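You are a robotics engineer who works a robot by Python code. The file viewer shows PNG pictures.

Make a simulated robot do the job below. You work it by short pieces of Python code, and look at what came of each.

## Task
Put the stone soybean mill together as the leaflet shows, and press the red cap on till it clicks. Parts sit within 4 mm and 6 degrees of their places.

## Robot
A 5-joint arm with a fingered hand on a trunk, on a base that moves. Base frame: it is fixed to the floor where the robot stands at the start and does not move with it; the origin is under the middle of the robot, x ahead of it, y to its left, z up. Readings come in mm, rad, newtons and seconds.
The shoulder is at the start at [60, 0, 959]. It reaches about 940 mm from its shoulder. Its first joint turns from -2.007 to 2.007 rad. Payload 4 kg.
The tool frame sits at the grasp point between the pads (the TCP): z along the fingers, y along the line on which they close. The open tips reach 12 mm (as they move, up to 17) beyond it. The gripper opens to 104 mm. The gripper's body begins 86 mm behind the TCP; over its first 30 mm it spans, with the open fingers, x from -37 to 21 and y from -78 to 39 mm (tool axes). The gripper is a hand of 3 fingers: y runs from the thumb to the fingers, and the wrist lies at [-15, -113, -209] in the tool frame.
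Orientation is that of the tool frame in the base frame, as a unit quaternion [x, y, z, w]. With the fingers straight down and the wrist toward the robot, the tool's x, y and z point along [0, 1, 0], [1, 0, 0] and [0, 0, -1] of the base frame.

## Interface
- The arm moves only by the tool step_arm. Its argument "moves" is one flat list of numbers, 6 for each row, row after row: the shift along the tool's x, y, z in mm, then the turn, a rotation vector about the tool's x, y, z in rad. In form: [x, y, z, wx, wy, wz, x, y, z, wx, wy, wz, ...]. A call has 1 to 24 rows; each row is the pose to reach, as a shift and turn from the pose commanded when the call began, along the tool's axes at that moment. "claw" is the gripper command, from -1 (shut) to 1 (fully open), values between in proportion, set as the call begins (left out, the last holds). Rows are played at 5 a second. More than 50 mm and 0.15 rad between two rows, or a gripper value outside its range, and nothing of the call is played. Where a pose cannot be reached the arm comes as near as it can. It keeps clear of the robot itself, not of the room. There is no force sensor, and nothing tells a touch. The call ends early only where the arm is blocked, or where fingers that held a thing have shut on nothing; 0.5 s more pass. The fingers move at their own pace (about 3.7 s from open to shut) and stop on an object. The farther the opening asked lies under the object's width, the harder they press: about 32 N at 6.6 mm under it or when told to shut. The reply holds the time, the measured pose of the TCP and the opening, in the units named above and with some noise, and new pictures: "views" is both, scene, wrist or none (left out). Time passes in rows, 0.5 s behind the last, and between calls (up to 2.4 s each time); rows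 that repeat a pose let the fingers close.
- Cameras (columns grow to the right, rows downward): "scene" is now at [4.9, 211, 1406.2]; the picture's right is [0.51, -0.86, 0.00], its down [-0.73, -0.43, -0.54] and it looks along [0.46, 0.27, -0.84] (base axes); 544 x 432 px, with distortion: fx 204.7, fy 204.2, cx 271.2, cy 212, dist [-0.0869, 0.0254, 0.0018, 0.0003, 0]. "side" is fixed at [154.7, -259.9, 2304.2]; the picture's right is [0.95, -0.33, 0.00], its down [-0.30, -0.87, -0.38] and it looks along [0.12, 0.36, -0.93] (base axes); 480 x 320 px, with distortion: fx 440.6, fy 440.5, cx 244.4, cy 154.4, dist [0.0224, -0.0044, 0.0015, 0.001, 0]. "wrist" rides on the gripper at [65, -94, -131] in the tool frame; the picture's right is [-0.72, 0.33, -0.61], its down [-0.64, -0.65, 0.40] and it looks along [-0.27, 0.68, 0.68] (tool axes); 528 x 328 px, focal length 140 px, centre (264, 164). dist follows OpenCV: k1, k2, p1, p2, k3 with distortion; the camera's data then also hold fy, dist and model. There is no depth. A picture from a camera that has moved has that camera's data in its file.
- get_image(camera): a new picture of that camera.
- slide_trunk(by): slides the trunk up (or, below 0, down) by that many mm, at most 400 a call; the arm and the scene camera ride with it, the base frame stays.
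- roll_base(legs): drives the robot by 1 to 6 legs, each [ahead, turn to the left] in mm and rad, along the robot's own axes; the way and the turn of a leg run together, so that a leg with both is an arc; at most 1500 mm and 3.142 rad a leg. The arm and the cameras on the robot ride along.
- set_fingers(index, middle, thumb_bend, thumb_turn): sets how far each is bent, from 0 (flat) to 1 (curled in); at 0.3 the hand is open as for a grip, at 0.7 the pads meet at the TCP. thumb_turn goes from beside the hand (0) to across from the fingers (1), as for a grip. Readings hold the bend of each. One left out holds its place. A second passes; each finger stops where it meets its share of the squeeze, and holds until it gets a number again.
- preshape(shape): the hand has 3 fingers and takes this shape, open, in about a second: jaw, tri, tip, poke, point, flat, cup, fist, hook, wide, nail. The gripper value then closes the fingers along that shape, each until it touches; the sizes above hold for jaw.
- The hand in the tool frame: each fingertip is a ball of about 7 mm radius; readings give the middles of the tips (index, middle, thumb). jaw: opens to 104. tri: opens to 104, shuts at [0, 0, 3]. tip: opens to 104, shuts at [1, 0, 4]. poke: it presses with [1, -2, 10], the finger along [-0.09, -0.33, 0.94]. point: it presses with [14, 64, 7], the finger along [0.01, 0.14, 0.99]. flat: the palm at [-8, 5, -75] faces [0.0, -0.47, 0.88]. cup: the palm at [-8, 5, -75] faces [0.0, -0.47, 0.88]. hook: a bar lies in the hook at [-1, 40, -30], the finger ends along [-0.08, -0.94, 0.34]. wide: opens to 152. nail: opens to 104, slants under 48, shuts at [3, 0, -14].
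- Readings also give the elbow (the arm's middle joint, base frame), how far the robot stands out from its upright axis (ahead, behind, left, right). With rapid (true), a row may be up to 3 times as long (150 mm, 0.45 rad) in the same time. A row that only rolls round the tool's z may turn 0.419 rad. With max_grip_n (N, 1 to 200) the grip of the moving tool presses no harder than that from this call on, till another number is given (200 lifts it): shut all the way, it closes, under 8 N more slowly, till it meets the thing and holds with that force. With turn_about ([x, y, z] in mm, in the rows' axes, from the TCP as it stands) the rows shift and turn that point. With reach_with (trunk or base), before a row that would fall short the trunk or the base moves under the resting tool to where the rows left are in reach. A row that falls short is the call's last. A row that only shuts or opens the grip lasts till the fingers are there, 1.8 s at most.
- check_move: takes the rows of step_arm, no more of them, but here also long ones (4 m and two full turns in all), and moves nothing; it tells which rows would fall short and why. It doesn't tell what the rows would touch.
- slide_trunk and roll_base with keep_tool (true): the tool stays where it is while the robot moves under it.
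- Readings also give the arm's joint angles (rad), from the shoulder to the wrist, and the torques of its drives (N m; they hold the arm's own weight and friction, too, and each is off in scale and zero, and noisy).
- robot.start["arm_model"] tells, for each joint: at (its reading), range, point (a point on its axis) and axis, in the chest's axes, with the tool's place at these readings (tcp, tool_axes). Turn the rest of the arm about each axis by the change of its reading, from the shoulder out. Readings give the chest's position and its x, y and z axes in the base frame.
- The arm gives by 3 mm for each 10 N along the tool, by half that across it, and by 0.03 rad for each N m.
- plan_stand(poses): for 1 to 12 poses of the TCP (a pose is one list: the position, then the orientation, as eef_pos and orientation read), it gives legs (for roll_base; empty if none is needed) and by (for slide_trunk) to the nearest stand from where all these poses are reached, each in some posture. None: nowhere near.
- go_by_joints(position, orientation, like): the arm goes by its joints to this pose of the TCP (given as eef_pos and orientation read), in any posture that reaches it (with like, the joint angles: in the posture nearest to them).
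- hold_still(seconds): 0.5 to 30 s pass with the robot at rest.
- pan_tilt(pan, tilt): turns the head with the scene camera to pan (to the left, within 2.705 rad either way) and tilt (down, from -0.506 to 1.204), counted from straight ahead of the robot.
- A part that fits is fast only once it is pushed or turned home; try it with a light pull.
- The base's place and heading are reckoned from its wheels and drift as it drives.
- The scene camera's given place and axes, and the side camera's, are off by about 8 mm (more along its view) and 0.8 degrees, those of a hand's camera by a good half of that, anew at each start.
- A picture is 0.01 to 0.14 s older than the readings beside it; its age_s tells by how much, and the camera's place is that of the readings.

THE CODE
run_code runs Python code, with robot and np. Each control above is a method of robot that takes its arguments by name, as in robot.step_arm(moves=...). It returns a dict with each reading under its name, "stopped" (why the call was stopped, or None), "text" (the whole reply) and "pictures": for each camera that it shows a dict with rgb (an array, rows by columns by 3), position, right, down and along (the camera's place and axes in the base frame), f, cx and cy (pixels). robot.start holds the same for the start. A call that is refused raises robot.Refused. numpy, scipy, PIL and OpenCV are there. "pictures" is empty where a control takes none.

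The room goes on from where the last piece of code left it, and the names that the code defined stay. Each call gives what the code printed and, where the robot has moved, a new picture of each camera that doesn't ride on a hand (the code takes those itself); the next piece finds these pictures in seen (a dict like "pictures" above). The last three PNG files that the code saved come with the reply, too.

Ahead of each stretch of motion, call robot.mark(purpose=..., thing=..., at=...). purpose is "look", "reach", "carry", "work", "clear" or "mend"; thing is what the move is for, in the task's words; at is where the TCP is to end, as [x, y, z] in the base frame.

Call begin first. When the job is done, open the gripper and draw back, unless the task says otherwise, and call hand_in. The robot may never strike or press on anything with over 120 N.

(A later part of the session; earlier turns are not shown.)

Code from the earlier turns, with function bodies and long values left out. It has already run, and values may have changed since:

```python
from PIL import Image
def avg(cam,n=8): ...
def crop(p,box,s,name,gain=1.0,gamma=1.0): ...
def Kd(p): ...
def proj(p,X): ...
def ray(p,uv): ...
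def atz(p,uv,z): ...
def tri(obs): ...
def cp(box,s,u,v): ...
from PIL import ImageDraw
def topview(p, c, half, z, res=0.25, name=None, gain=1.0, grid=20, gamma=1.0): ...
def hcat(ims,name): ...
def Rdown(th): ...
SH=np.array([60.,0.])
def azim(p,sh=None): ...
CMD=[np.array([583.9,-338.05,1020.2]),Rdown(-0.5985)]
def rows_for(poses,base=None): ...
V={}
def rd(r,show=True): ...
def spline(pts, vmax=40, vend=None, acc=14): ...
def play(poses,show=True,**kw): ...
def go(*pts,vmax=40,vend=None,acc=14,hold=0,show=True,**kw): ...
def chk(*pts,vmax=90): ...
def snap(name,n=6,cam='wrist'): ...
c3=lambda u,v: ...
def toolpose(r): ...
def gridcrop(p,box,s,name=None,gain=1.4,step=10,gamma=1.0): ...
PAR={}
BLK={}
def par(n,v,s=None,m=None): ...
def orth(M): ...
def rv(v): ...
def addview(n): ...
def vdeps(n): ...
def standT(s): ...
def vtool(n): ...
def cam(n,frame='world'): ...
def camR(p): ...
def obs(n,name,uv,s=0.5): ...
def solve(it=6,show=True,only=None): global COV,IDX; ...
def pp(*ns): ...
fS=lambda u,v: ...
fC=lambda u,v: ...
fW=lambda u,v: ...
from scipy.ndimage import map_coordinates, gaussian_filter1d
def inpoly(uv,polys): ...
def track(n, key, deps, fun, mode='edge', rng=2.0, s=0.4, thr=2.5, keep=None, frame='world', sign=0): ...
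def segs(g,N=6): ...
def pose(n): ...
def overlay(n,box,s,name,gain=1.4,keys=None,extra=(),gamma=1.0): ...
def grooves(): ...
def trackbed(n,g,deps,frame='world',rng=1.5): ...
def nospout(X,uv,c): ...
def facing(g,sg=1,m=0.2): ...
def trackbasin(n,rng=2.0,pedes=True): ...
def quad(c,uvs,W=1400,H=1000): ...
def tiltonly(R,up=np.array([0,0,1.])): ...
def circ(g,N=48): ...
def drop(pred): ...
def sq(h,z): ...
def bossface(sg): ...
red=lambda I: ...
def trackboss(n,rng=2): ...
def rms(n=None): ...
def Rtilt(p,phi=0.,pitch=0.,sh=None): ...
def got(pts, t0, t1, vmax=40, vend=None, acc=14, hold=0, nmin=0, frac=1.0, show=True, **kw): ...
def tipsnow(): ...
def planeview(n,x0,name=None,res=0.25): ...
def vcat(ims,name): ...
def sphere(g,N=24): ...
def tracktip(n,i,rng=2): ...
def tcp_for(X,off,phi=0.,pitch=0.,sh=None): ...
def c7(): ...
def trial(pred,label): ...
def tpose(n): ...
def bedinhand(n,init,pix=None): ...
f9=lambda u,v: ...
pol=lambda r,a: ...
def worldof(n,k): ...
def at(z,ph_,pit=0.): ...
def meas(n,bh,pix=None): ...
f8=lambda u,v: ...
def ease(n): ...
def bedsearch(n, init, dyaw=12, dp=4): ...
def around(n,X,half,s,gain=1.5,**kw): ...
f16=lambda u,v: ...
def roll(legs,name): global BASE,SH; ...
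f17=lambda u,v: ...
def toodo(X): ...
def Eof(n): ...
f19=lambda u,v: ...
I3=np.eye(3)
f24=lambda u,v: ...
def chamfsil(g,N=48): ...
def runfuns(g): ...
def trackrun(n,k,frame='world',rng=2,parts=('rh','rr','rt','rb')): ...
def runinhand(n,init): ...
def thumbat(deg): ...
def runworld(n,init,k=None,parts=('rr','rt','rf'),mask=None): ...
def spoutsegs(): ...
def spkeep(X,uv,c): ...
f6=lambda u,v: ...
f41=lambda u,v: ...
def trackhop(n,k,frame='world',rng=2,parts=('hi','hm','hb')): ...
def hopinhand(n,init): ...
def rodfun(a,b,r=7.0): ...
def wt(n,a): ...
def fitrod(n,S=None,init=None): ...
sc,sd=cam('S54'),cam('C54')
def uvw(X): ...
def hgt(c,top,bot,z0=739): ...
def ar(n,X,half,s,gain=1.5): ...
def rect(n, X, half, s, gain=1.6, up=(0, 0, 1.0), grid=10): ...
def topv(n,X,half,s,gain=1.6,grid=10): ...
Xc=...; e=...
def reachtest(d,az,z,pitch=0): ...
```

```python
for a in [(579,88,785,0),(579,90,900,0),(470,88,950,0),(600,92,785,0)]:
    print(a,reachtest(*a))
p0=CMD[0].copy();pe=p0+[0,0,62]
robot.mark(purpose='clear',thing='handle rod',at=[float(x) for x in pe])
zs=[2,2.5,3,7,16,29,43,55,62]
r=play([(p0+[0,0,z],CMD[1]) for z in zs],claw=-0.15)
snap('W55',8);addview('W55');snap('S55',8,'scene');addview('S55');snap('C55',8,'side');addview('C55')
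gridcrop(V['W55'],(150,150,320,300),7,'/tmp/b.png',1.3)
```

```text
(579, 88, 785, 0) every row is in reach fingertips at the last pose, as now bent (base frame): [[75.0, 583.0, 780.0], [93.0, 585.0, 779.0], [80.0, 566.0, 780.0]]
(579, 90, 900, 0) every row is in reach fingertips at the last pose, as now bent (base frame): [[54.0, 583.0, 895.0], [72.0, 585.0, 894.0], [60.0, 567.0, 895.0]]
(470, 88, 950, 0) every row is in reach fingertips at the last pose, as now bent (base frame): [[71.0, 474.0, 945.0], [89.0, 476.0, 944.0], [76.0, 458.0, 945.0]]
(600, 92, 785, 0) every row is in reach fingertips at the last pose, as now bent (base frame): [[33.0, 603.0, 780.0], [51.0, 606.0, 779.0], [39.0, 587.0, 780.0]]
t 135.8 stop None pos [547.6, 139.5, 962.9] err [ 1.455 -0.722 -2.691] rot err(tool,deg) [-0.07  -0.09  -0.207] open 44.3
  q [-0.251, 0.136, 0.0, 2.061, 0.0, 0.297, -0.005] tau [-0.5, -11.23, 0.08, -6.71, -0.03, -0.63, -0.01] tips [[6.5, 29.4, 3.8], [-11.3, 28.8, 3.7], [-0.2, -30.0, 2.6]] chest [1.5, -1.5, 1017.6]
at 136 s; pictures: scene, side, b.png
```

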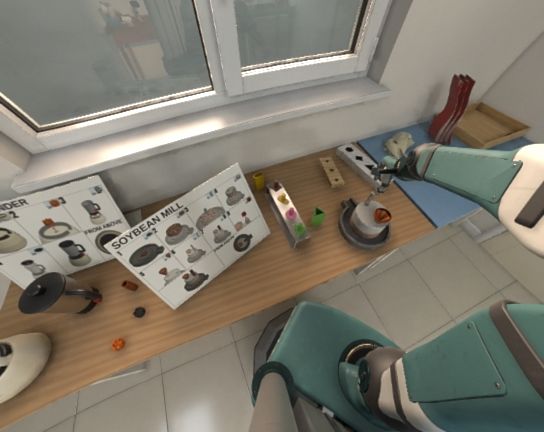

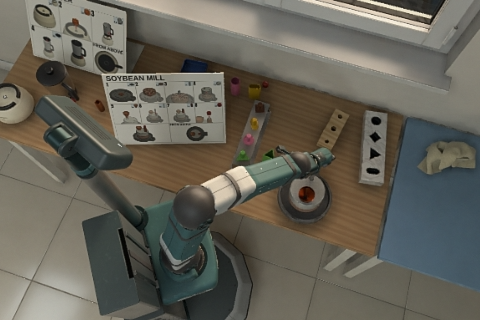

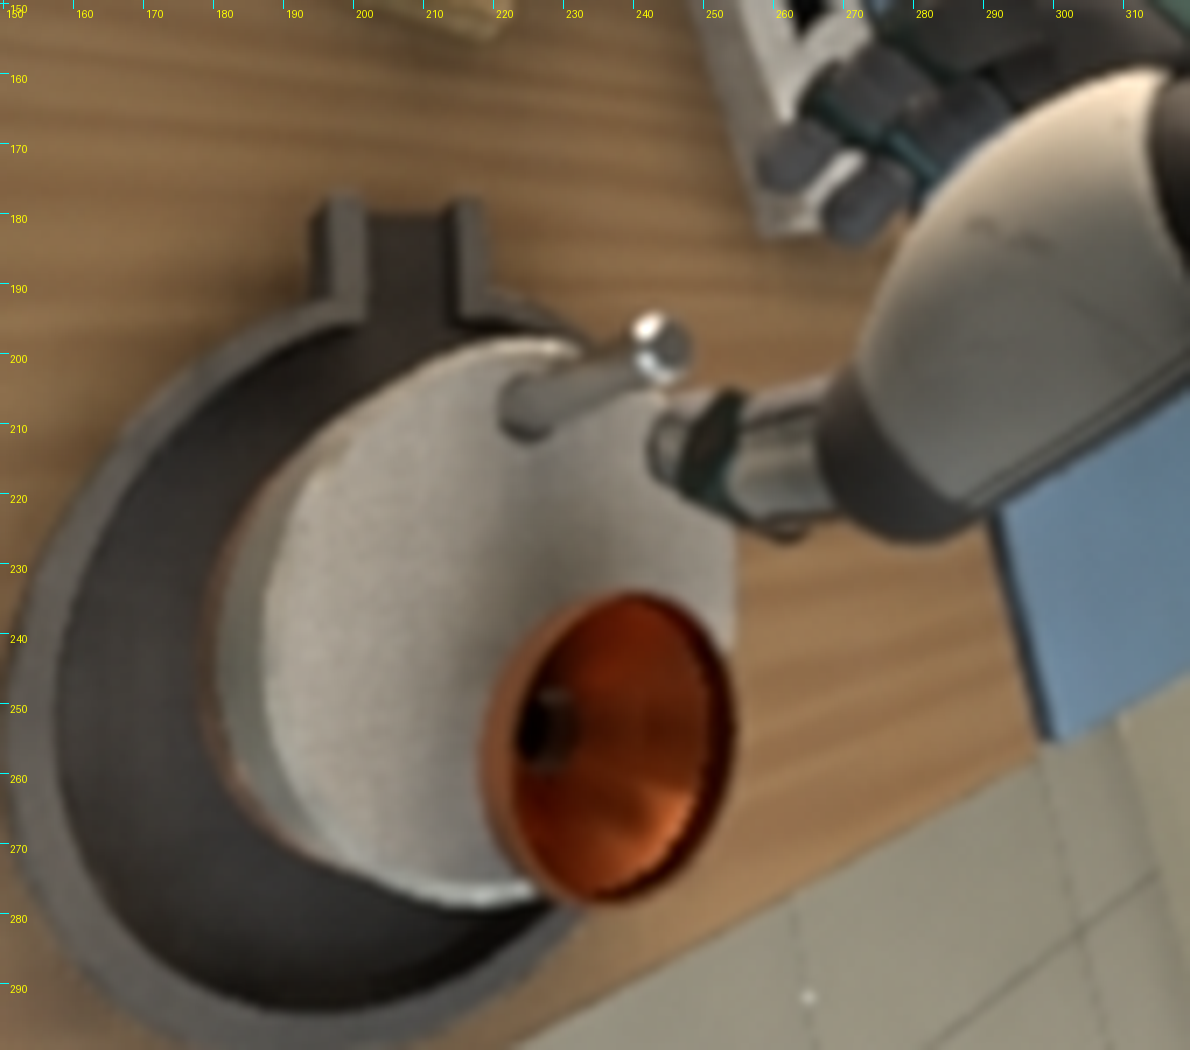

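```python
m55=[np.array([(218,203),(238,193),(255,165),(275,148),(330,130),(528,130),(528,328),(330,328),(292,224),(280,229),(255,229),(240,214),(222,215)],float), np.array([(216,255),(223,238),(240,232),(252,237),(257,255),(252,275),(238,281),(222,277)],float)]
runworld('W55',PAR['runS'],parts=('rt','rf'),mask=m55)
c=cam('W55');print(hgt(c,(244.1,199.3),(225.2,207.7),855.2), atz(c,(244.1,199.3),921))
SLV=np.array([-103,709,798.])
robot.mark(purpose='reach',thing='handle sleeve',at=[-103.,709.,788.])
r=roll([[-60,-0.45],[-410,0]],'st3')
print(SH,azim(SLV)*57.3,np.linalg.norm(SLV[:2]-SH))
snap('S56',12,'scene');addview('S56');snap('C56',12,'side');addview('C56');snap('W56',6);addview('W56')
gridcrop(V['S56'],(0,100,400,400),4,'/tmp/a.png',1.2,20)
```

```text
[11, 3] {'rimi': 0.28, 'rt': 0.5, 'rf': 0.73}
run_W55 [523.189 105.468 857.098] [ 0.166  0.05  52.002] basin yaw 53.1323686121651 E [ 1.488 -0.65  -1.969] [ 0.014  0.069  0.271 -0.    -0.    -0.   ]
(array([550.158, 137.183, 855.2  ]), np.float64(920.2), np.float64(0.04)) [549.714 137.41  921.   ]
base [-418.225  196.369   -0.457] [-421.7, 195.1, -0.457] None
t 139.7 stop None pos [133.1, 80.8, 962.9] err [ 0.022 -0.881 -2.691] rot err(tool,deg) [-0.106 -0.233 -0.198] open 44.3
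  q [-0.25, 0.136, 0.0, 2.059, 0.0, 0.298, -0.003] tau [-0.4, -10.76, 0.36, -7.19, -0.03, -0.54, -0.07] tips [[6.5, 29.4, 3.8], [-11.3, 28.8, 3.7], [-0.2, -30.0, 2.6]] chest [-418.3, 194.4, 1017.6]
[-364.372  169.914] 62.66557111461658 599.1068413734737
at 140 s; pictures: scene, side, a.png
```

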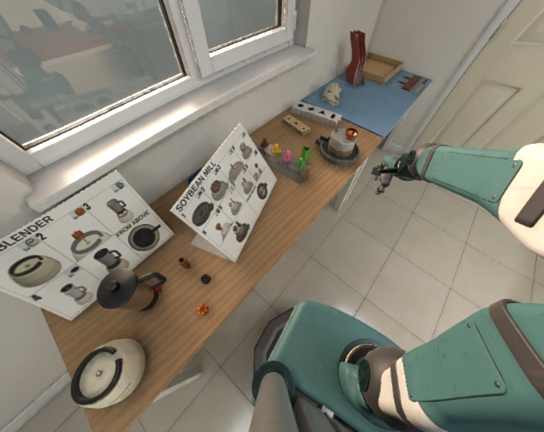

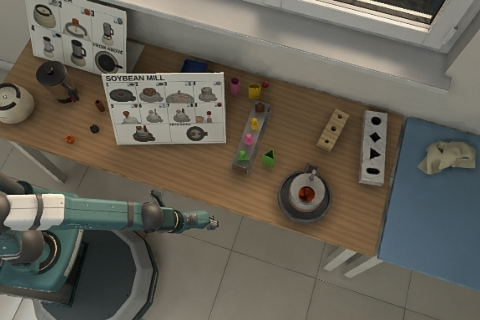

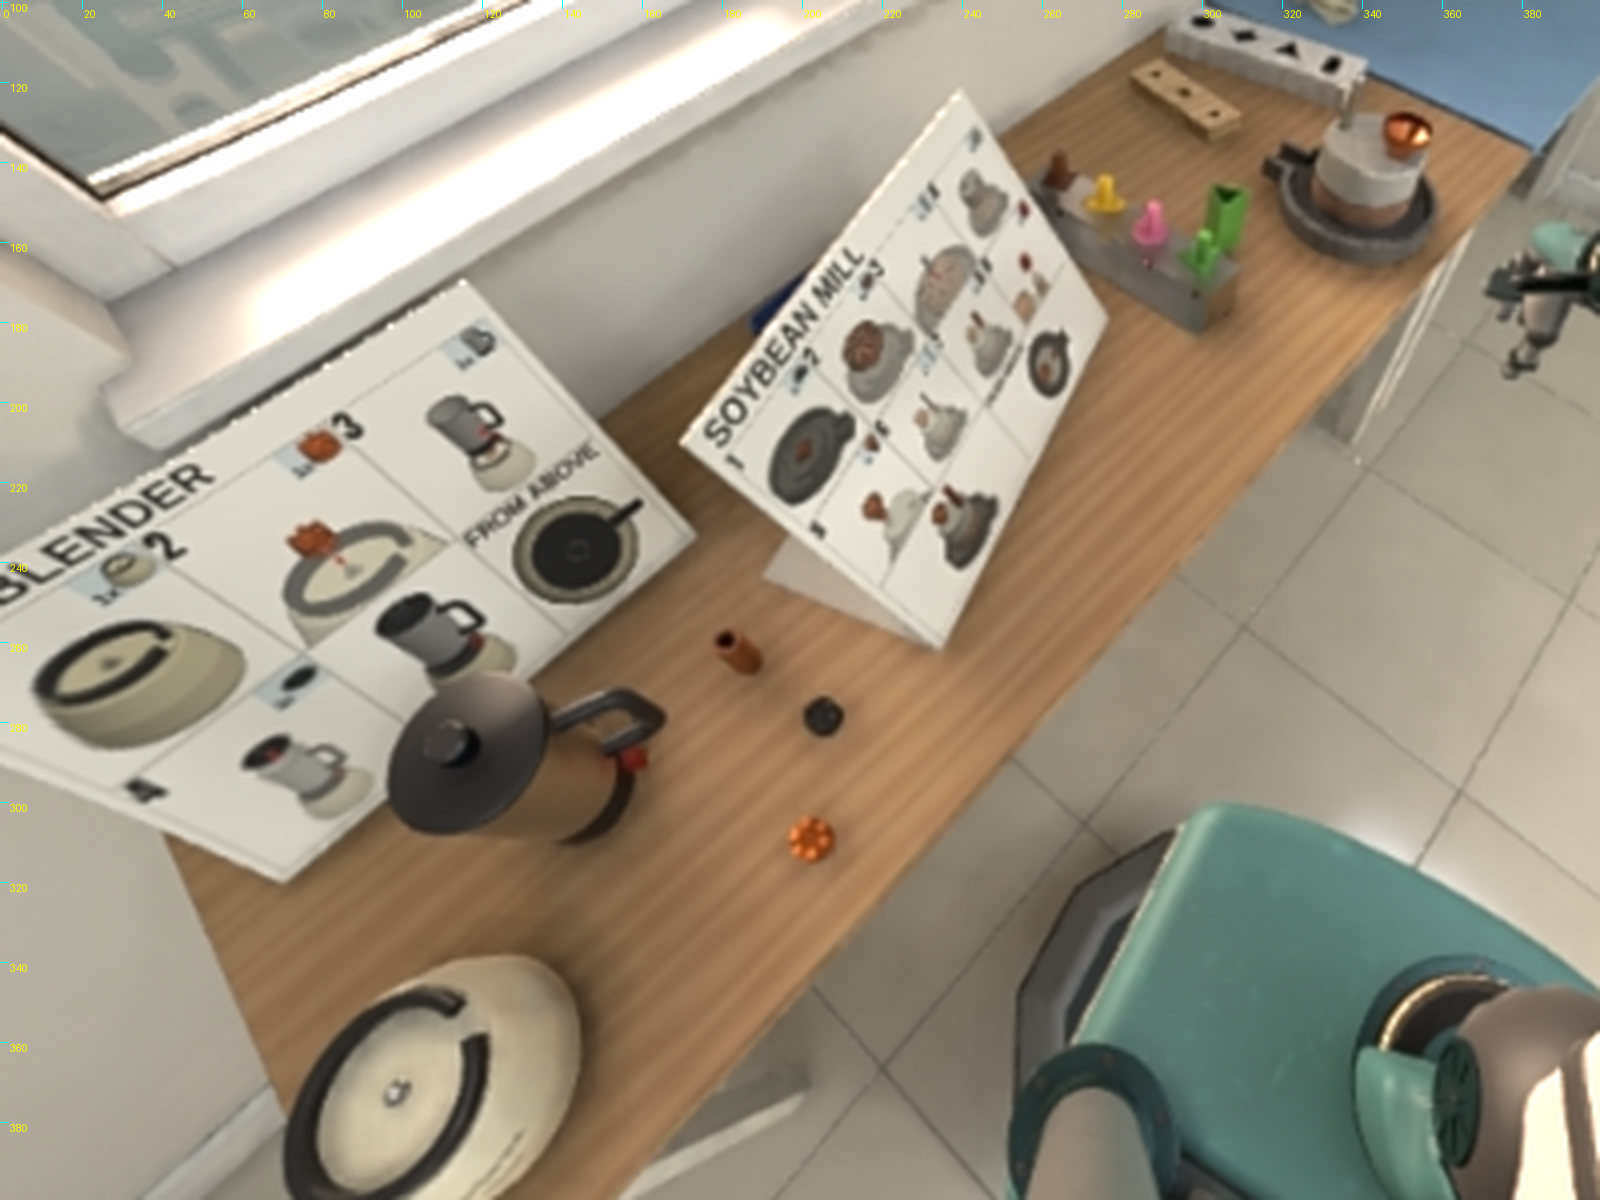

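```python
gridcrop(V['S56'],(90,200,250,320),10,'/tmp/a.png',1.2)
gridcrop(V['C56'],(20,50,140,155),12,'/tmp/b.png',1.6)
hcat([gridcrop(V['S56'],(228,112,288,190),10,None,1.1),gridcrop(V['S56'],(362,140,432,200),13,None,1.4)],'/tmp/c.png')
```

```text
at 140 s; pictures: a.png, b.png, c.png
```

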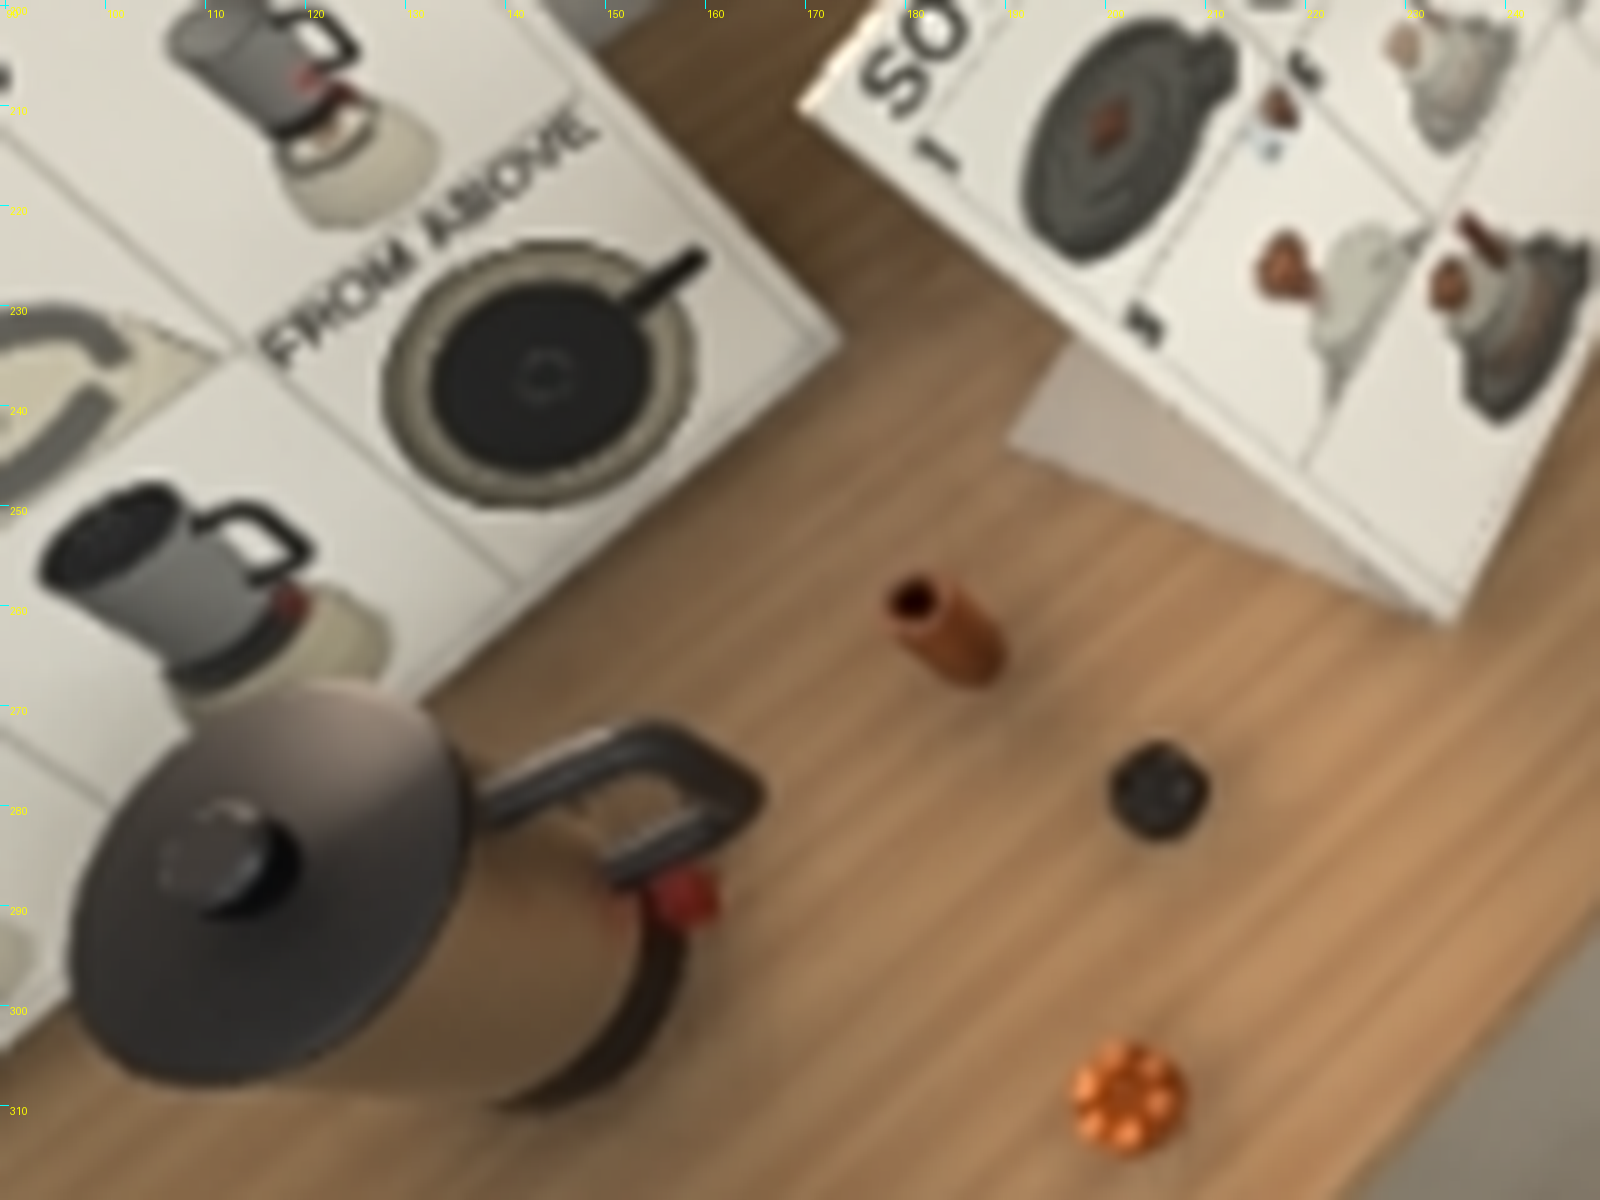

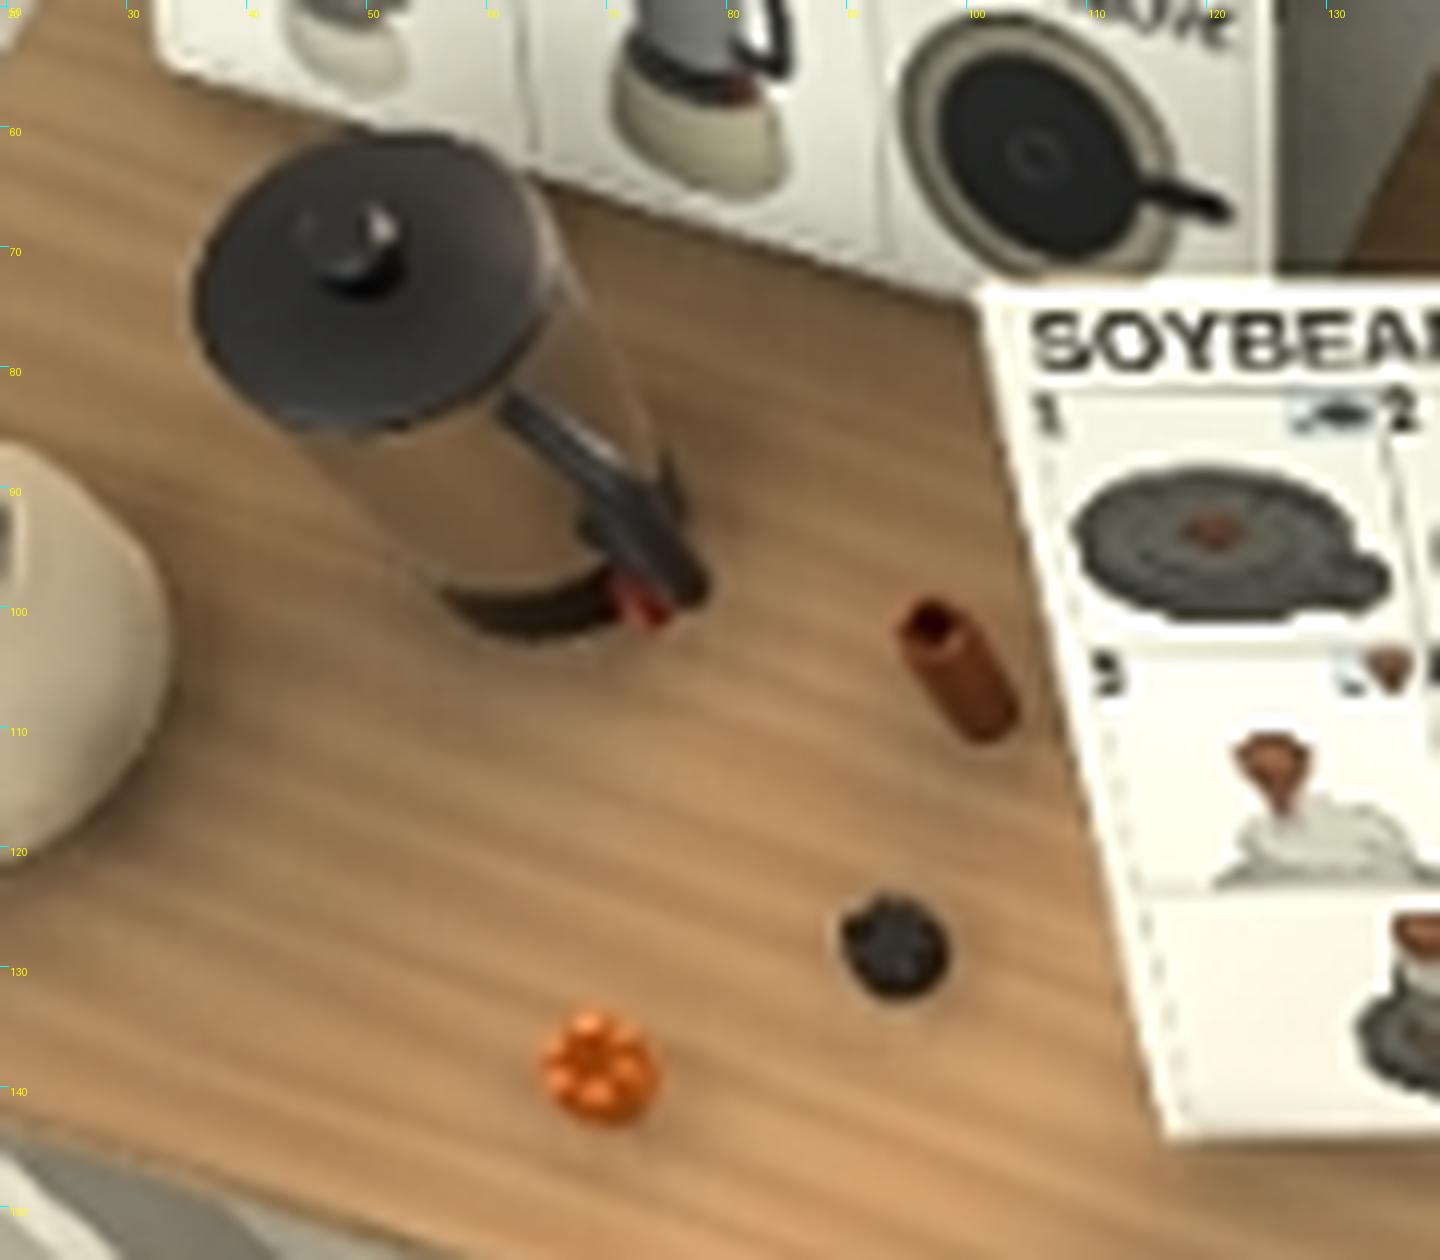

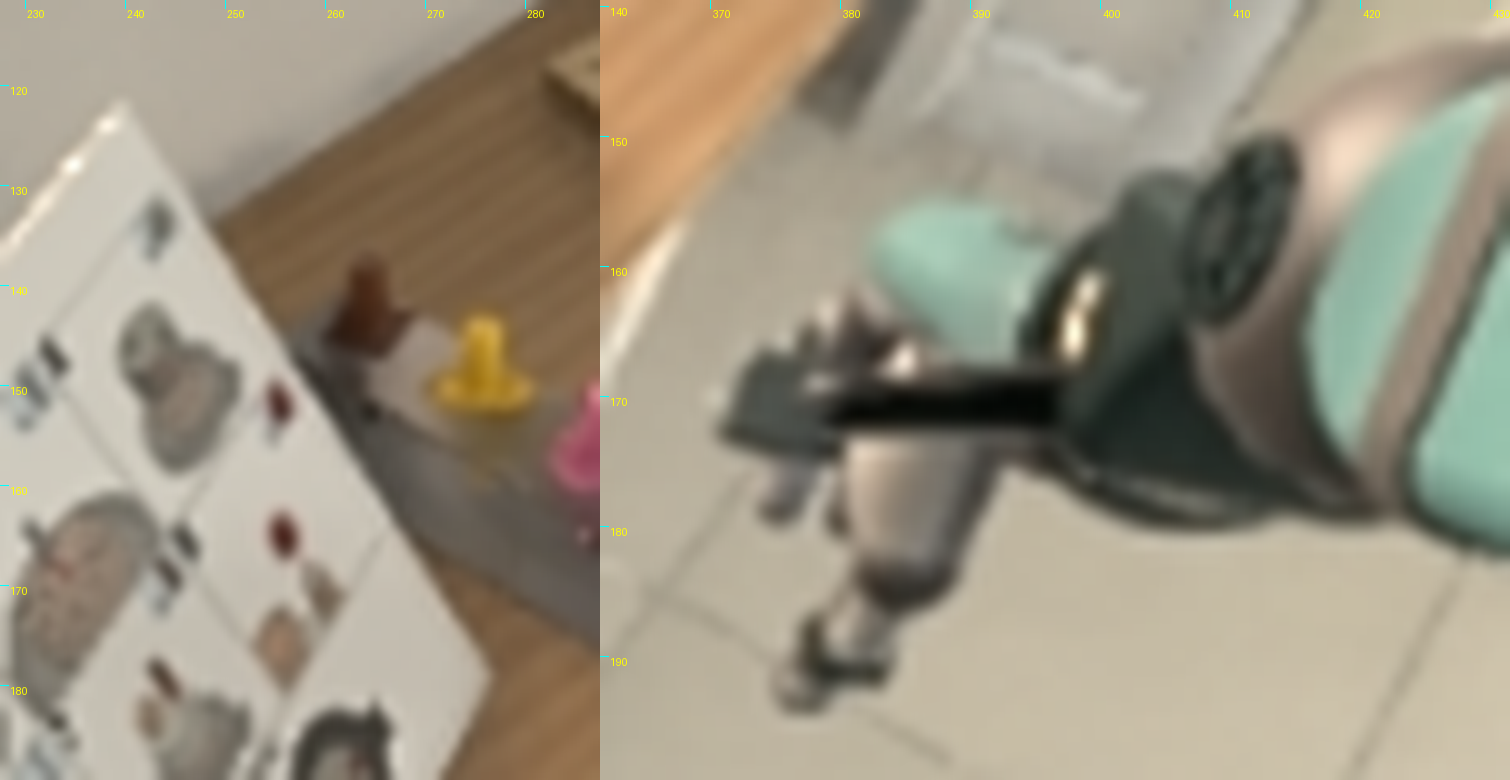

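```python
ba,bb=(90,200,250,320),(20,50,140,155)
D={'slv':((124.3,282.8),cp(ba,10,914,599),cp(bb,12,931,623)),
   'bcap':((139,311.6),cp(ba,10,1160,792),cp(bb,12,897,949)),
   'coup':((117.6,343.6),cp(ba,10,1130,1099),cp(bb,12,601,1069)),
   'TL2':((103.3,244.5),cp(ba,10,794,105),cp(bb,12,974,284)),
   'BL2':((174,309.3),cp(ba,10,1451,629),cp(bb,12,1166,1140)),
   'jknob':(None,cp(ba,10,214,857),cp(bb,12,342,232)),
   'jred':((97,299.5),cp(ba,10,690,898),cp(bb,12,648,606))}
for k,(a,b,c_) in D.items():
    if a:obs('S54',k,a,.5)
    obs('S56',k,b,.4);obs('C56',k,c_,.4)
obs('S56','TR2',(239.7,121.3));obs('C56','TR2',(223,71.8));obs('S54','TR2',(237.3,162))
obs('S56','BR2',(276.7,179.2));obs('C56','BR2',(225.6,142.4));obs('S54','BR2',(270.2,232))
names=['L_'+k for k in list(D)+['TR2','BR2']]
solve(5,only=names+['st3','v_S56','v_S54'])
pp('st3',*names)
print([ (k[1],k[2],np.round(f(),1)) for k,(d,f) in BLK.items() if k[0]=='pt' and k[1] in('S54','S56','C56')])
print('sleeve odo',toodo(PAR['L_slv']),toodo(atz(cam('S56'),D['slv'][1],798)))
print('handle top',tri([(cam('S56'),cp(ba,10,650,745)),(cam('C56'),cp(bb,12,610,490))]),tri([(cam('S56'),cp(ba,10,745,797)),(cam('C56'),cp(bb,12,688,587))]))
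print('stand rear corner',atz(cam('S56'),cp(ba,10,1005,442),739))
t,R=vtool('W56')
ex=[segs(lambda:(t,R,[[[0,y,0],[0,y,-120]] for y in (0,-30,-60)]),12)]
around('C56',t+R@[0,-50,-90],36,18,1.7,extra=ex).save('/tmp/a.png')
print('view dir in tool',R.T@(t-cam('C56')['position'])/np.linalg.norm(t-cam('C56')['position']))
```

```text
chi2/n 0.29 52
st3 [-8.103  7.285 -0.011] +- [3.056 1.949 0.004]
L_slv [-104.468  716.013  789.273] +- [1.203 3.67  5.532]
L_bcap [-149.466  633.951  736.44 ] +- [1.391 3.203 5.956]
L_coup [-249.035  621.261  736.703] +- [1.929 3.169 6.023]
L_TL2 [-34.453 691.682 993.507] +- [0.901 3.113 3.576]
L_BL2 [-81.633 541.694 730.425] +- [1.152 2.512 5.643]
L_jknob [-228.803  835.113  904.848] +- [1.766 5.824 6.844]
L_jred [-201.247  784.968  744.114] +- [1.693 4.345 6.217]
L_TR2 [ 369.399  555.688 1001.222] +- [1.954 2.2   2.923]
L_BR2 [322.604 410.416 738.949] +- [2.023 1.888 4.663]
[('S54', 'slv', array([-0.9, -0.3])), ('S56', 'slv', array([-0.1,  0.1])), ('C56', 'slv', array([0.7, 0.8])), ('S54', 'bcap', array([-0.6, -0.1])), ('S56', 'bcap', array([-0.2, -0.1])), ('C56', 'bcap', array([0.4, 0.7])), ('S54', 'coup', array([-0.9, -0.8])), ('S56', 'coup', array([-0., -0.])), ('C56', 'coup', array([0.2, 1.2])), ('S54', 'TL2', array([-0.6, -0.4])), ('S56', 'TL2', array([0.3, 0.4])), ('C56', 'TL2', array([0.6, 0.2])), ('S54', 'BL2', array([-1.1, -0.3])), ('S56', 'BL2', array([0.2, 0.1])), ('C56', 'BL2', array([0.7, 0.6])), ('S56', 'jknob', array([-0.8, -0.3])), ('C56', 'jknob', array([0.4, 1.1])), ('S54', 'jred', array([ 0.1, -0. ])), ('S56', 'jred', array([0.5, 0.3])), ('C56', 'jred', array([-0.2, -0.7])), ('S56', 'TR2', array([ 0.4, -0. ])), ('C56', 'TR2', array([0.5, 0.3])), ('S54', 'TR2', array([-0.8, -0.1])), ('S56', 'BR2', array([-0.2, -0.7])), ('C56',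 'BR2', array([0.5, 0.2])), ('S54', 'BR2', array([-0.5,  0.7]))]
sleeve odo [-102.121  712.286  789.273] [-104.749  707.82   798.   ]
handle top (array([-177.857,  748.988,  861.305]), [np.float64(0.8988041578668972), np.float64(0.8988041578669252)]) (array([-176.106,  751.055,  795.14 ]), [np.float64(1.0960822078631016), np.float64(1.0960822078632184)])
stand rear corner [-24.261 723.213 739.   ]
view dir in tool [ 0.24  -0.08   0.967]
at 140 s; pictures: a.png
```

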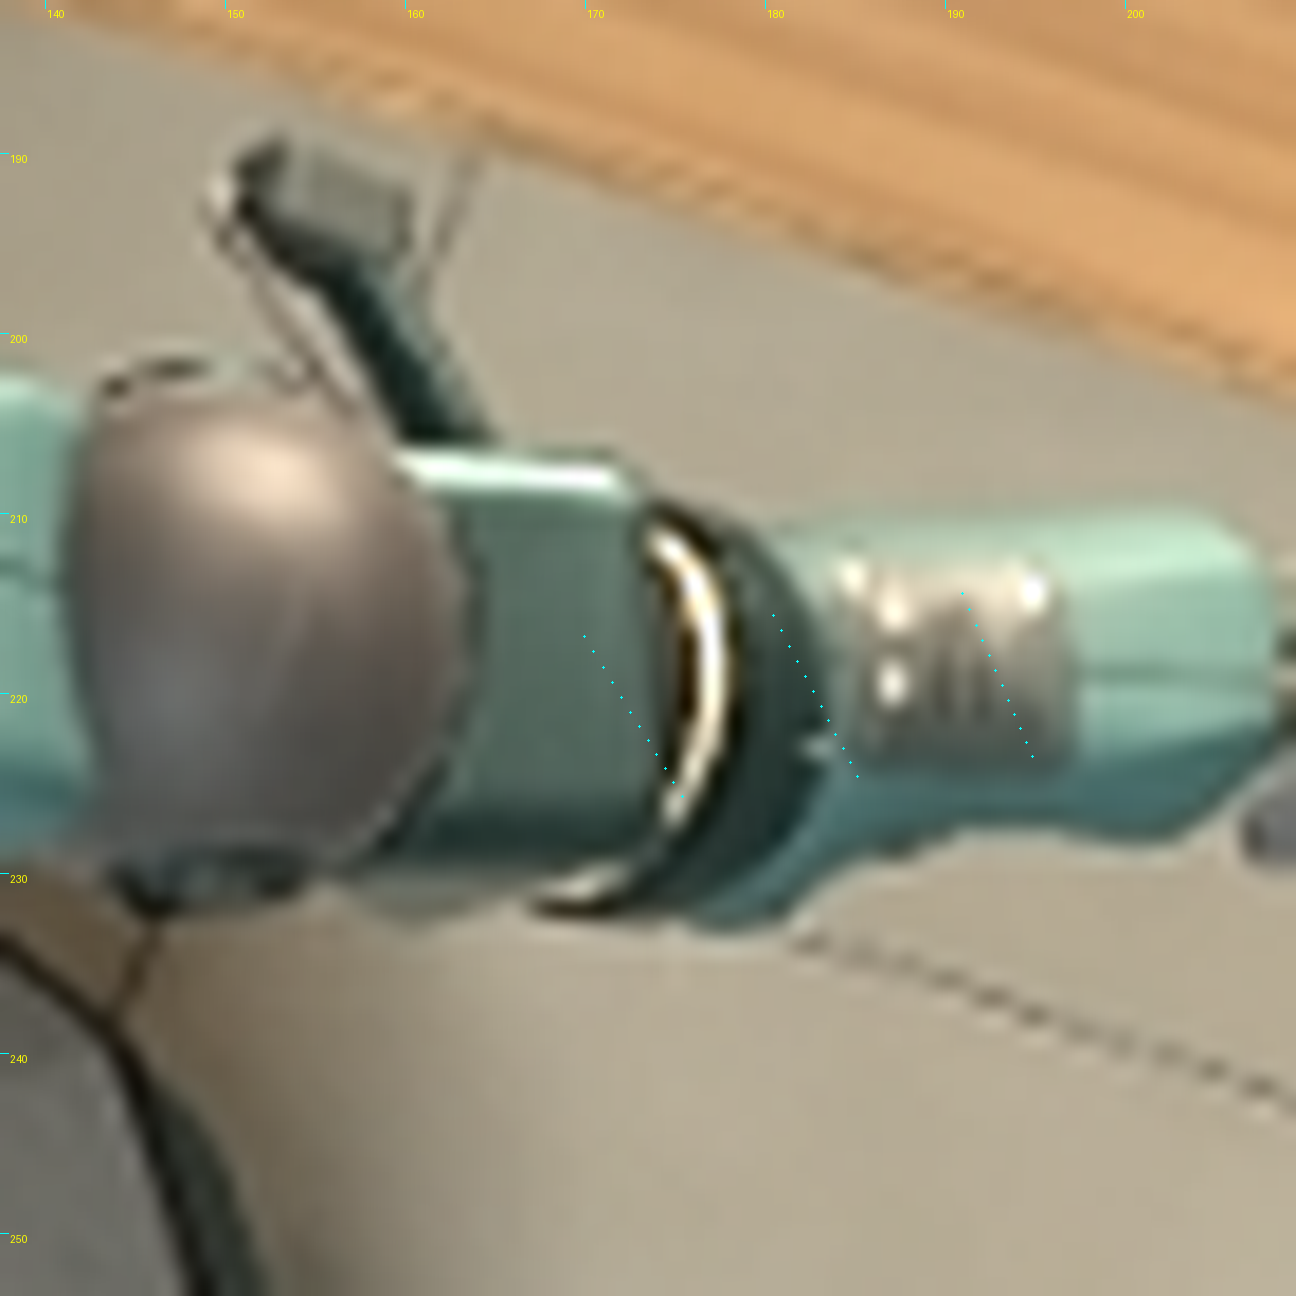

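```python
def handballs(op=44):
    h=op/2+7.5;L=[]
    def cap_(a,b,r1,r2,n=5):
        for s in np.linspace(0,1,n):L.append([*(np.array(a)*(1-s)+np.array(b)*s),r1*(1-s)+r2*s])
    cap_((0,-h,3),(0,-h-8,-17),8,9);cap_((0,-h-8,-17),(4,-h-6,-45),9,13);cap_((4,-h-6,-45),(6,-38,-110),16,16)
    for x in (7,-12):cap_((x,h,4),(x*1.3,h+18,-35),7,9);cap_((x*1.3,h+18,-35),(x*1.4,25,-92),9,14)
    cap_((-7,10,-112),(-12,-45,-125),30,33);cap_((-14,-60,-138),(-15,-113,-209),38,42);cap_((70,-104,-141),(20,-80,-165),20,10)
    return np.array(L)
BLo,BRo,TLo=toodo([-81,536,739]),toodo(PAR['L_BR2']),toodo([-34,688,999])
def dleaf(P_):
    e1=BRo-BLo;e2=TLo-BLo;l1,l2=np.linalg.norm(e1),np.linalg.norm(e2);e1=e1/l1;e2=e2/l2;d=P_-BLo
    return np.linalg.norm(d-np.clip(d@e1,0,l1)[:,None]*e1-np.clip(d@e2,0,l2)[:,None]*e2,axis=1)-3
def dcyl(P_,c,r,top):
    c=toodo([*c,0])[:2];return np.hypot(np.maximum(np.linalg.norm(P_[:,:2]-c,axis=1)-r,0),np.maximum(P_[:,2]-top,0))
def pol(az,d,z): return np.r_[SH+d*np.array([np.cos(np.radians(az)),np.sin(np.radians(az))]),z]
offS=np.array([-2.3,1.0,0]);SLo=np.array([-104.7,707.8,798]);pS,RS,_=tcp_for(SLo,offS)
pts=[pol(12,480,965),pol(35,455,955),pol(54,460,935),pol(64,505,900),pol(65,565,865),pS+[0,0,34]]
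Q=spline([CMD[0]]+pts,48,10,16);HB=handballs();print(len(Q))
for q in Q:
    P_=q+HB[:,:3]@Rdown(azim(q)).T
    print(np.round(q),round(azim(q)*57.3),round((dleaf(P_)-HB[:,3]).min()),round((dcyl(P_,(-177,750),10,875)-HB[:,3]).min()),round((dcyl(P_,(-229,833),62,915)-HB[:,3]).min()))
print(robot.check_move(moves=rows_for([(q,Rdown(azim(q))) for q in Q]))['text'])
```

```text
20
[133.  92. 966.] -11 406 619 648
[132. 118. 966.] -8 384 599 628
[128. 159. 965.] -3 350 567 595
[120. 204. 965.] 2 313 532 559
[110. 248. 965.] 8 277 498 523
[ 98. 292. 965.] 13 242 465 488
[ 78. 333. 963.] 18 211 433 454
[ 53. 371. 960.] 24 183 403 422
[ 26. 408. 957.] 29 157 376 391
[ -2. 444. 954.] 35 131 331 362
[-33. 477. 949.] 41 108 283 321
[-65. 508. 943.] 47 86 237 273
[-94. 543. 935.] 52 62 190 224
[-122.  577.  923.] 57 48 143 175
[-142.  614.  905.] 62 51 96 127
[-138.  653.  885.] 63 56 59 94
[-126.  680.  866.] 63 49 47 82
[-117.  697.  849.] 63 44 51 78
[-110.  705.  837.] 63 41 56 79
[-107.  708.  832.] 63 39 57 79
every row is in reach
fingertips at the last pose, as now bent (base frame): [[-100.0, 734.0, 824.0], [-85.0, 727.0, 824.0], [-122.0, 679.0, 825.0]]
at 140 s; pictures: scene, side
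```

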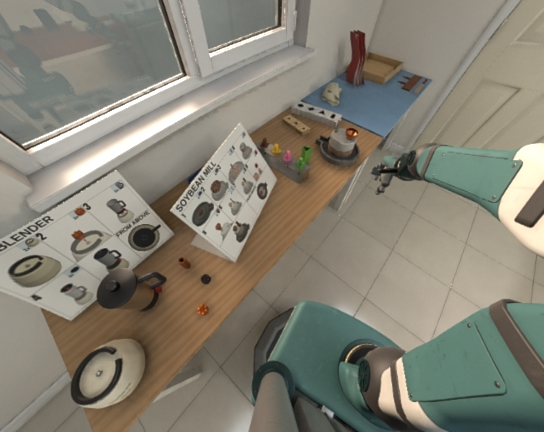

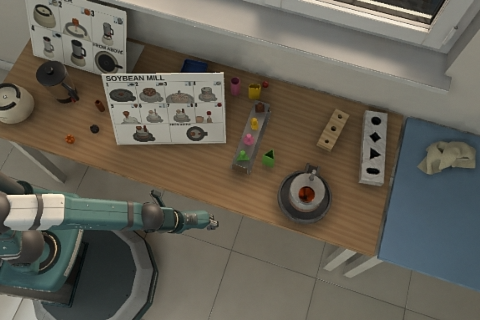

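```python
robot.mark(purpose='reach',thing='handle sleeve',at=[float(x) for x in pS-[0,0,10]])
r=play([(q,Rdown(azim(q))) for q in Q])
snap('W57',8);addview('W57');snap('S57',8,'scene');addview('S57');snap('C57',8,'side');addview('C57')
gridcrop(V['W57'],(0,0,528,328),3,'/tmp/a.png',1.3,20)
ts,Rs=standT('st3');X=ts+Rs@SLo
ex=[circ(lambda:(X,I3,0,11),24),circ(lambda:(X,I3,-59,11),24),circ(lambda:(X,I3,0,7),16)]
overlay('W57',(210,160,290,230),14,'/tmp/b.png',1.5,extra=ex)
```

```text
t 144.2 stop None pos [-107.7, 705.1, 827.1] err [-0.497 -2.854 -4.9  ] rot err(tool,deg) [ 0.058 -0.249 -0.093] open 44.3
  q [-1.555, 0.588, 0.0, 1.834, 0.0, 0.073, -0.007] tau [0.08, -16.08, 0.72, -5.95, -0.04, -0.74, -0.12] tips [[6.5, 29.4, 3.8], [-10.5, 30.3, 4.3], [-0.2, -30.0, 2.6]] chest [-418.3, 194.5, 1017.6]
at 144 s; pictures: scene, side, a.png, b.png
```

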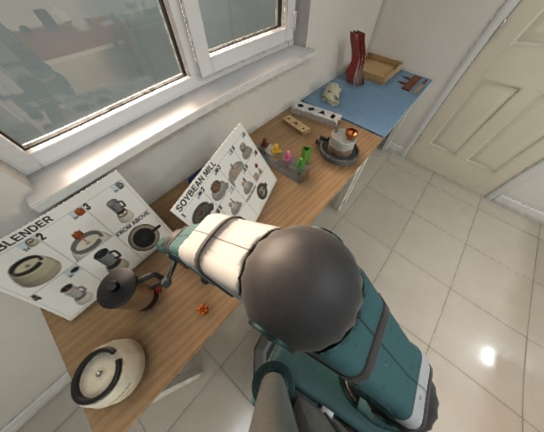

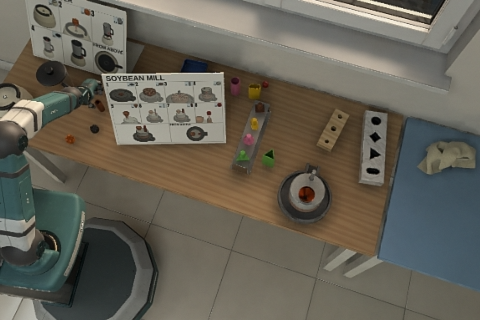

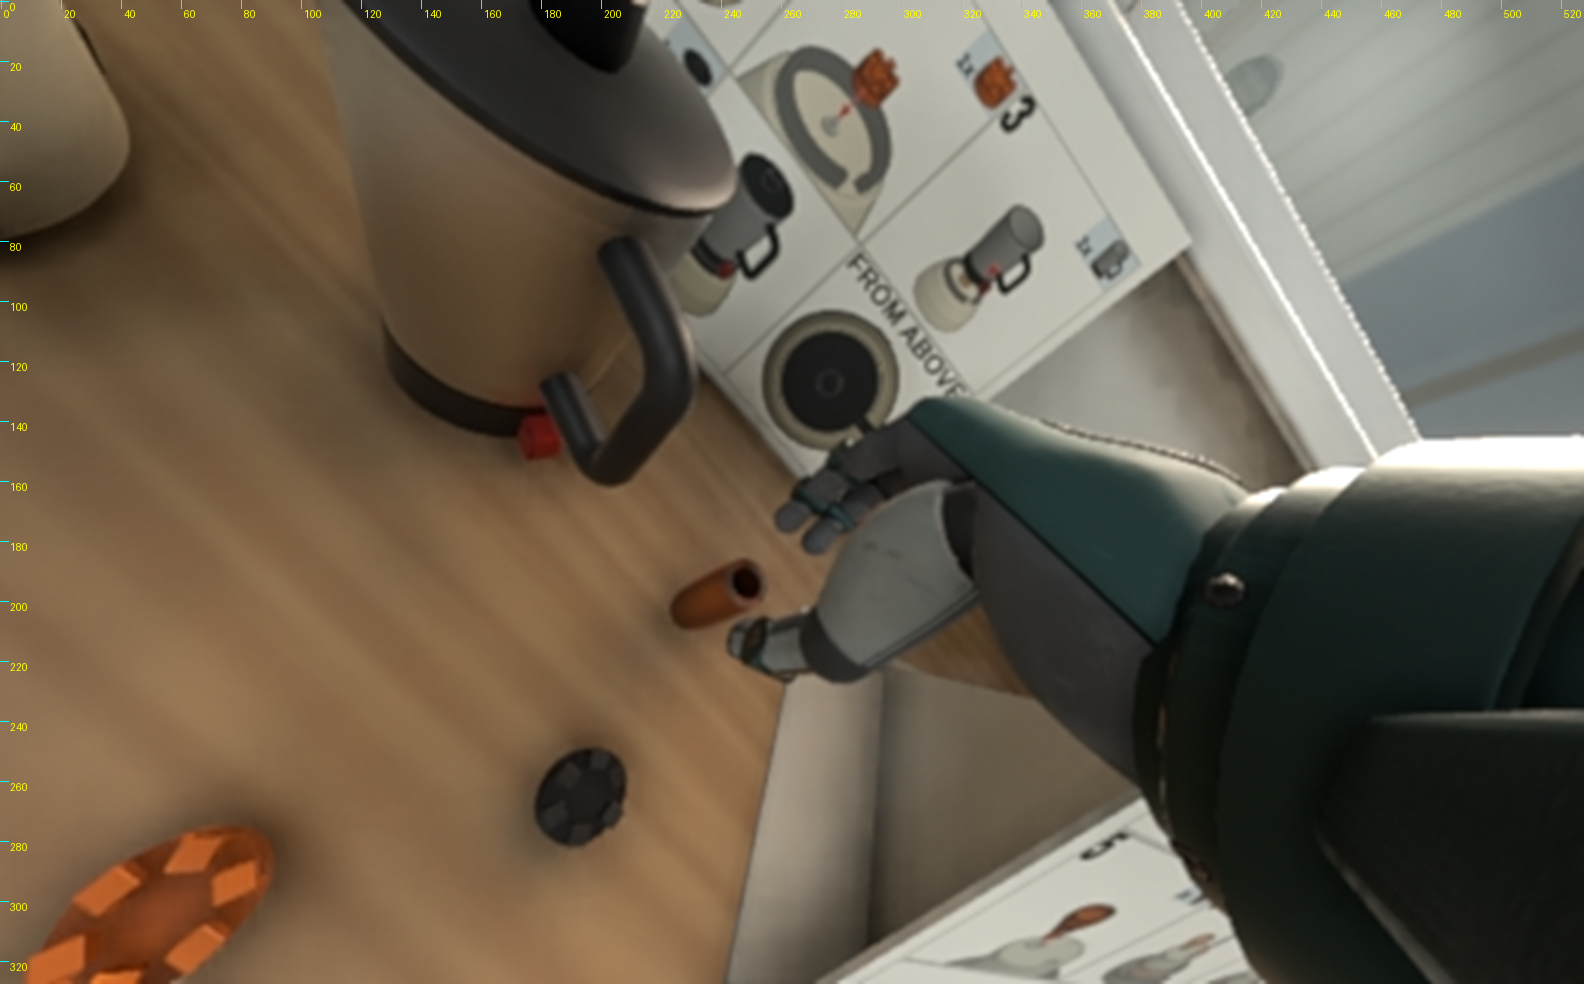

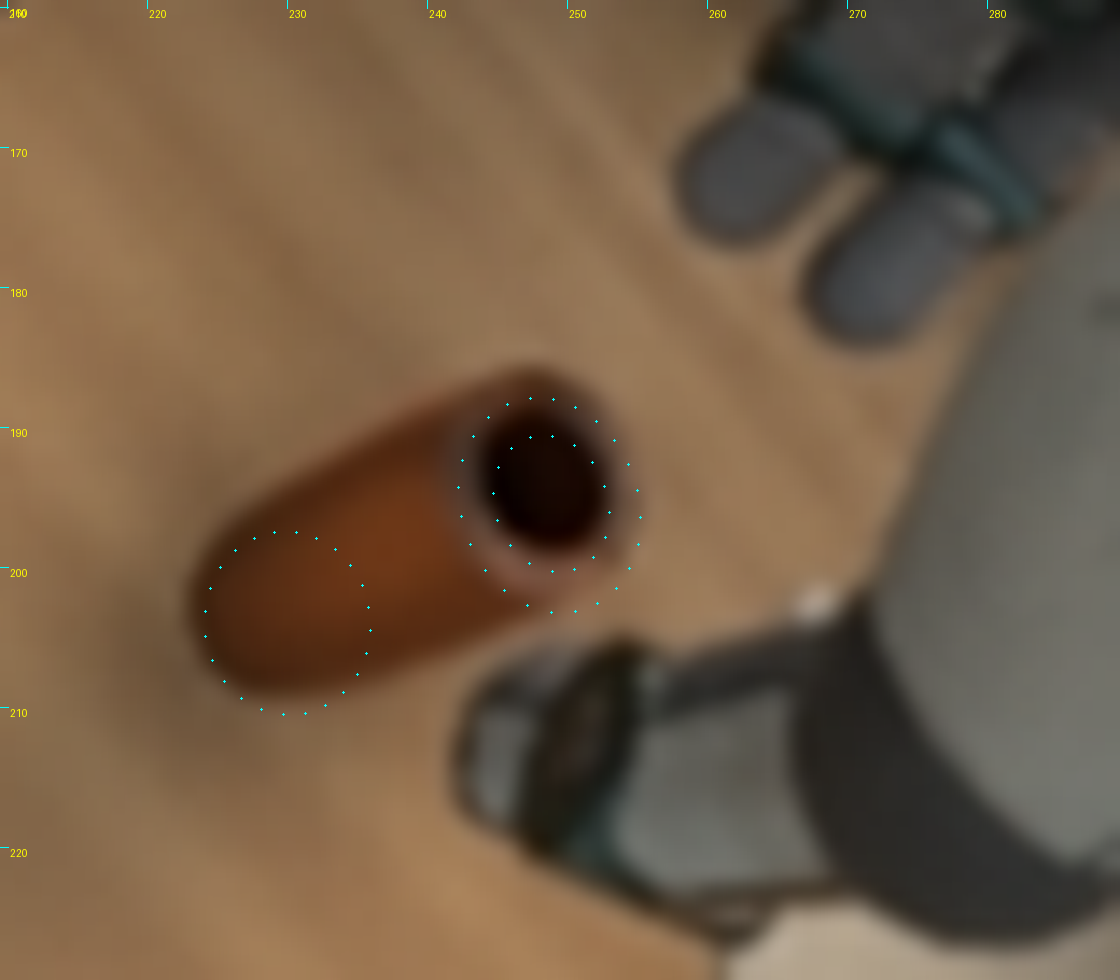

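```python
par('slv0',[X[0],X[1],739],[10,10,1.5]);par('slvg',[59,11.5,7.2],[5,2,2])
def slvtrack(n,deps,Bf,Af,frame='world',parts=('s','b','i'),rng=2.5):
    G=lambda:PAR['slvg'];o=[]
    def Rax():
        d=Af()-Bf();d=d/np.linalg.norm(d)*np.sign(d[2]);return rv(np.cross([0,0,1.],d))
    if 's' in parts:o.append(track(n,'slvs',deps,rodfun(Af,Bf,lambda:G()[1]),rng=rng,s=.35,thr=1.5,frame=frame))
    if 'b' in parts:o.append(track(n,'slvb',deps,circ(lambda:(Bf(),Rax(),0,G()[1]-.3),32),rng=rng,s=.35,frame=frame,keep=lambda X,uv,c:((uv-uv.mean(0))@[-.92,.39])>1))
    if 'i' in parts:o.append(track(n,'slvi',deps,circ(lambda:(Af(),Rax(),0,G()[2]),24),rng=rng-.5,s=.35,frame=frame))
    return o
B0=lambda:PAR['slv0'];A0=lambda:PAR['slv0']+[0,0,PAR['slvg'][0]]
V['W57']['mask']=[np.array([(241,210),(247,204),(270,200),(270,230),(241,225)],float)]
for it in range(4):
    m=slvtrack('W57',['slv0','slvg'],B0,A0,rng=3-it*.4);solve(2,False,only=['slv0','slvg'])
print(m);pp('slv0','slvg');rms('W57')
t,R=vtool('W57');print('top in tool',R.T@(A0()-t),'bot',R.T@(B0()-t),Eof('W57'))
print(tri([(cam('W57'),proj(cam('W57'),A0())),(cam('S56'),D['slv'][1])]),A0())
print(tri([(cam('W57'),(193.2,265)),(cam('S56'),D['bcap'][1])]),tri([(cam('W57'),(179,145.5)),(cam('S56'),D['jred'][1])]))
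overlay('W57',(210,170,275,225),16,'/tmp/b.png',1.5)
```

```text
[np.int64(28), np.int64(14), np.int64(24)]
slv0 [-107.967  713.754  739.058] +- [0.747 0.419 1.489]
slvg [58.966 12.482  7.599] +- [0.588 0.142 0.124]
{'slvs': 0.45, 'slvb': 0.74, 'slvi': 0.47}
top in tool [ 0.011  5.574 30.395] bot [ 0.269  5.617 89.36 ] [-1.004 -2.867 -3.577]
(array([-105.143,  714.866,  792.848]), [np.float64(0.7370869812155568), np.float64(0.7370869812152196)]) [-107.967  713.754  798.024]
(array([-151.794,  631.475,  742.251]), [np.float64(0.7920064391107042), np.float64(0.7920064391107653)]) (array([-206.334,  766.227,  782.137]), [np.float64(1.5468959983564203), np.float64(1.5468959983565203)])
at 144 s; pictures: b.png
```

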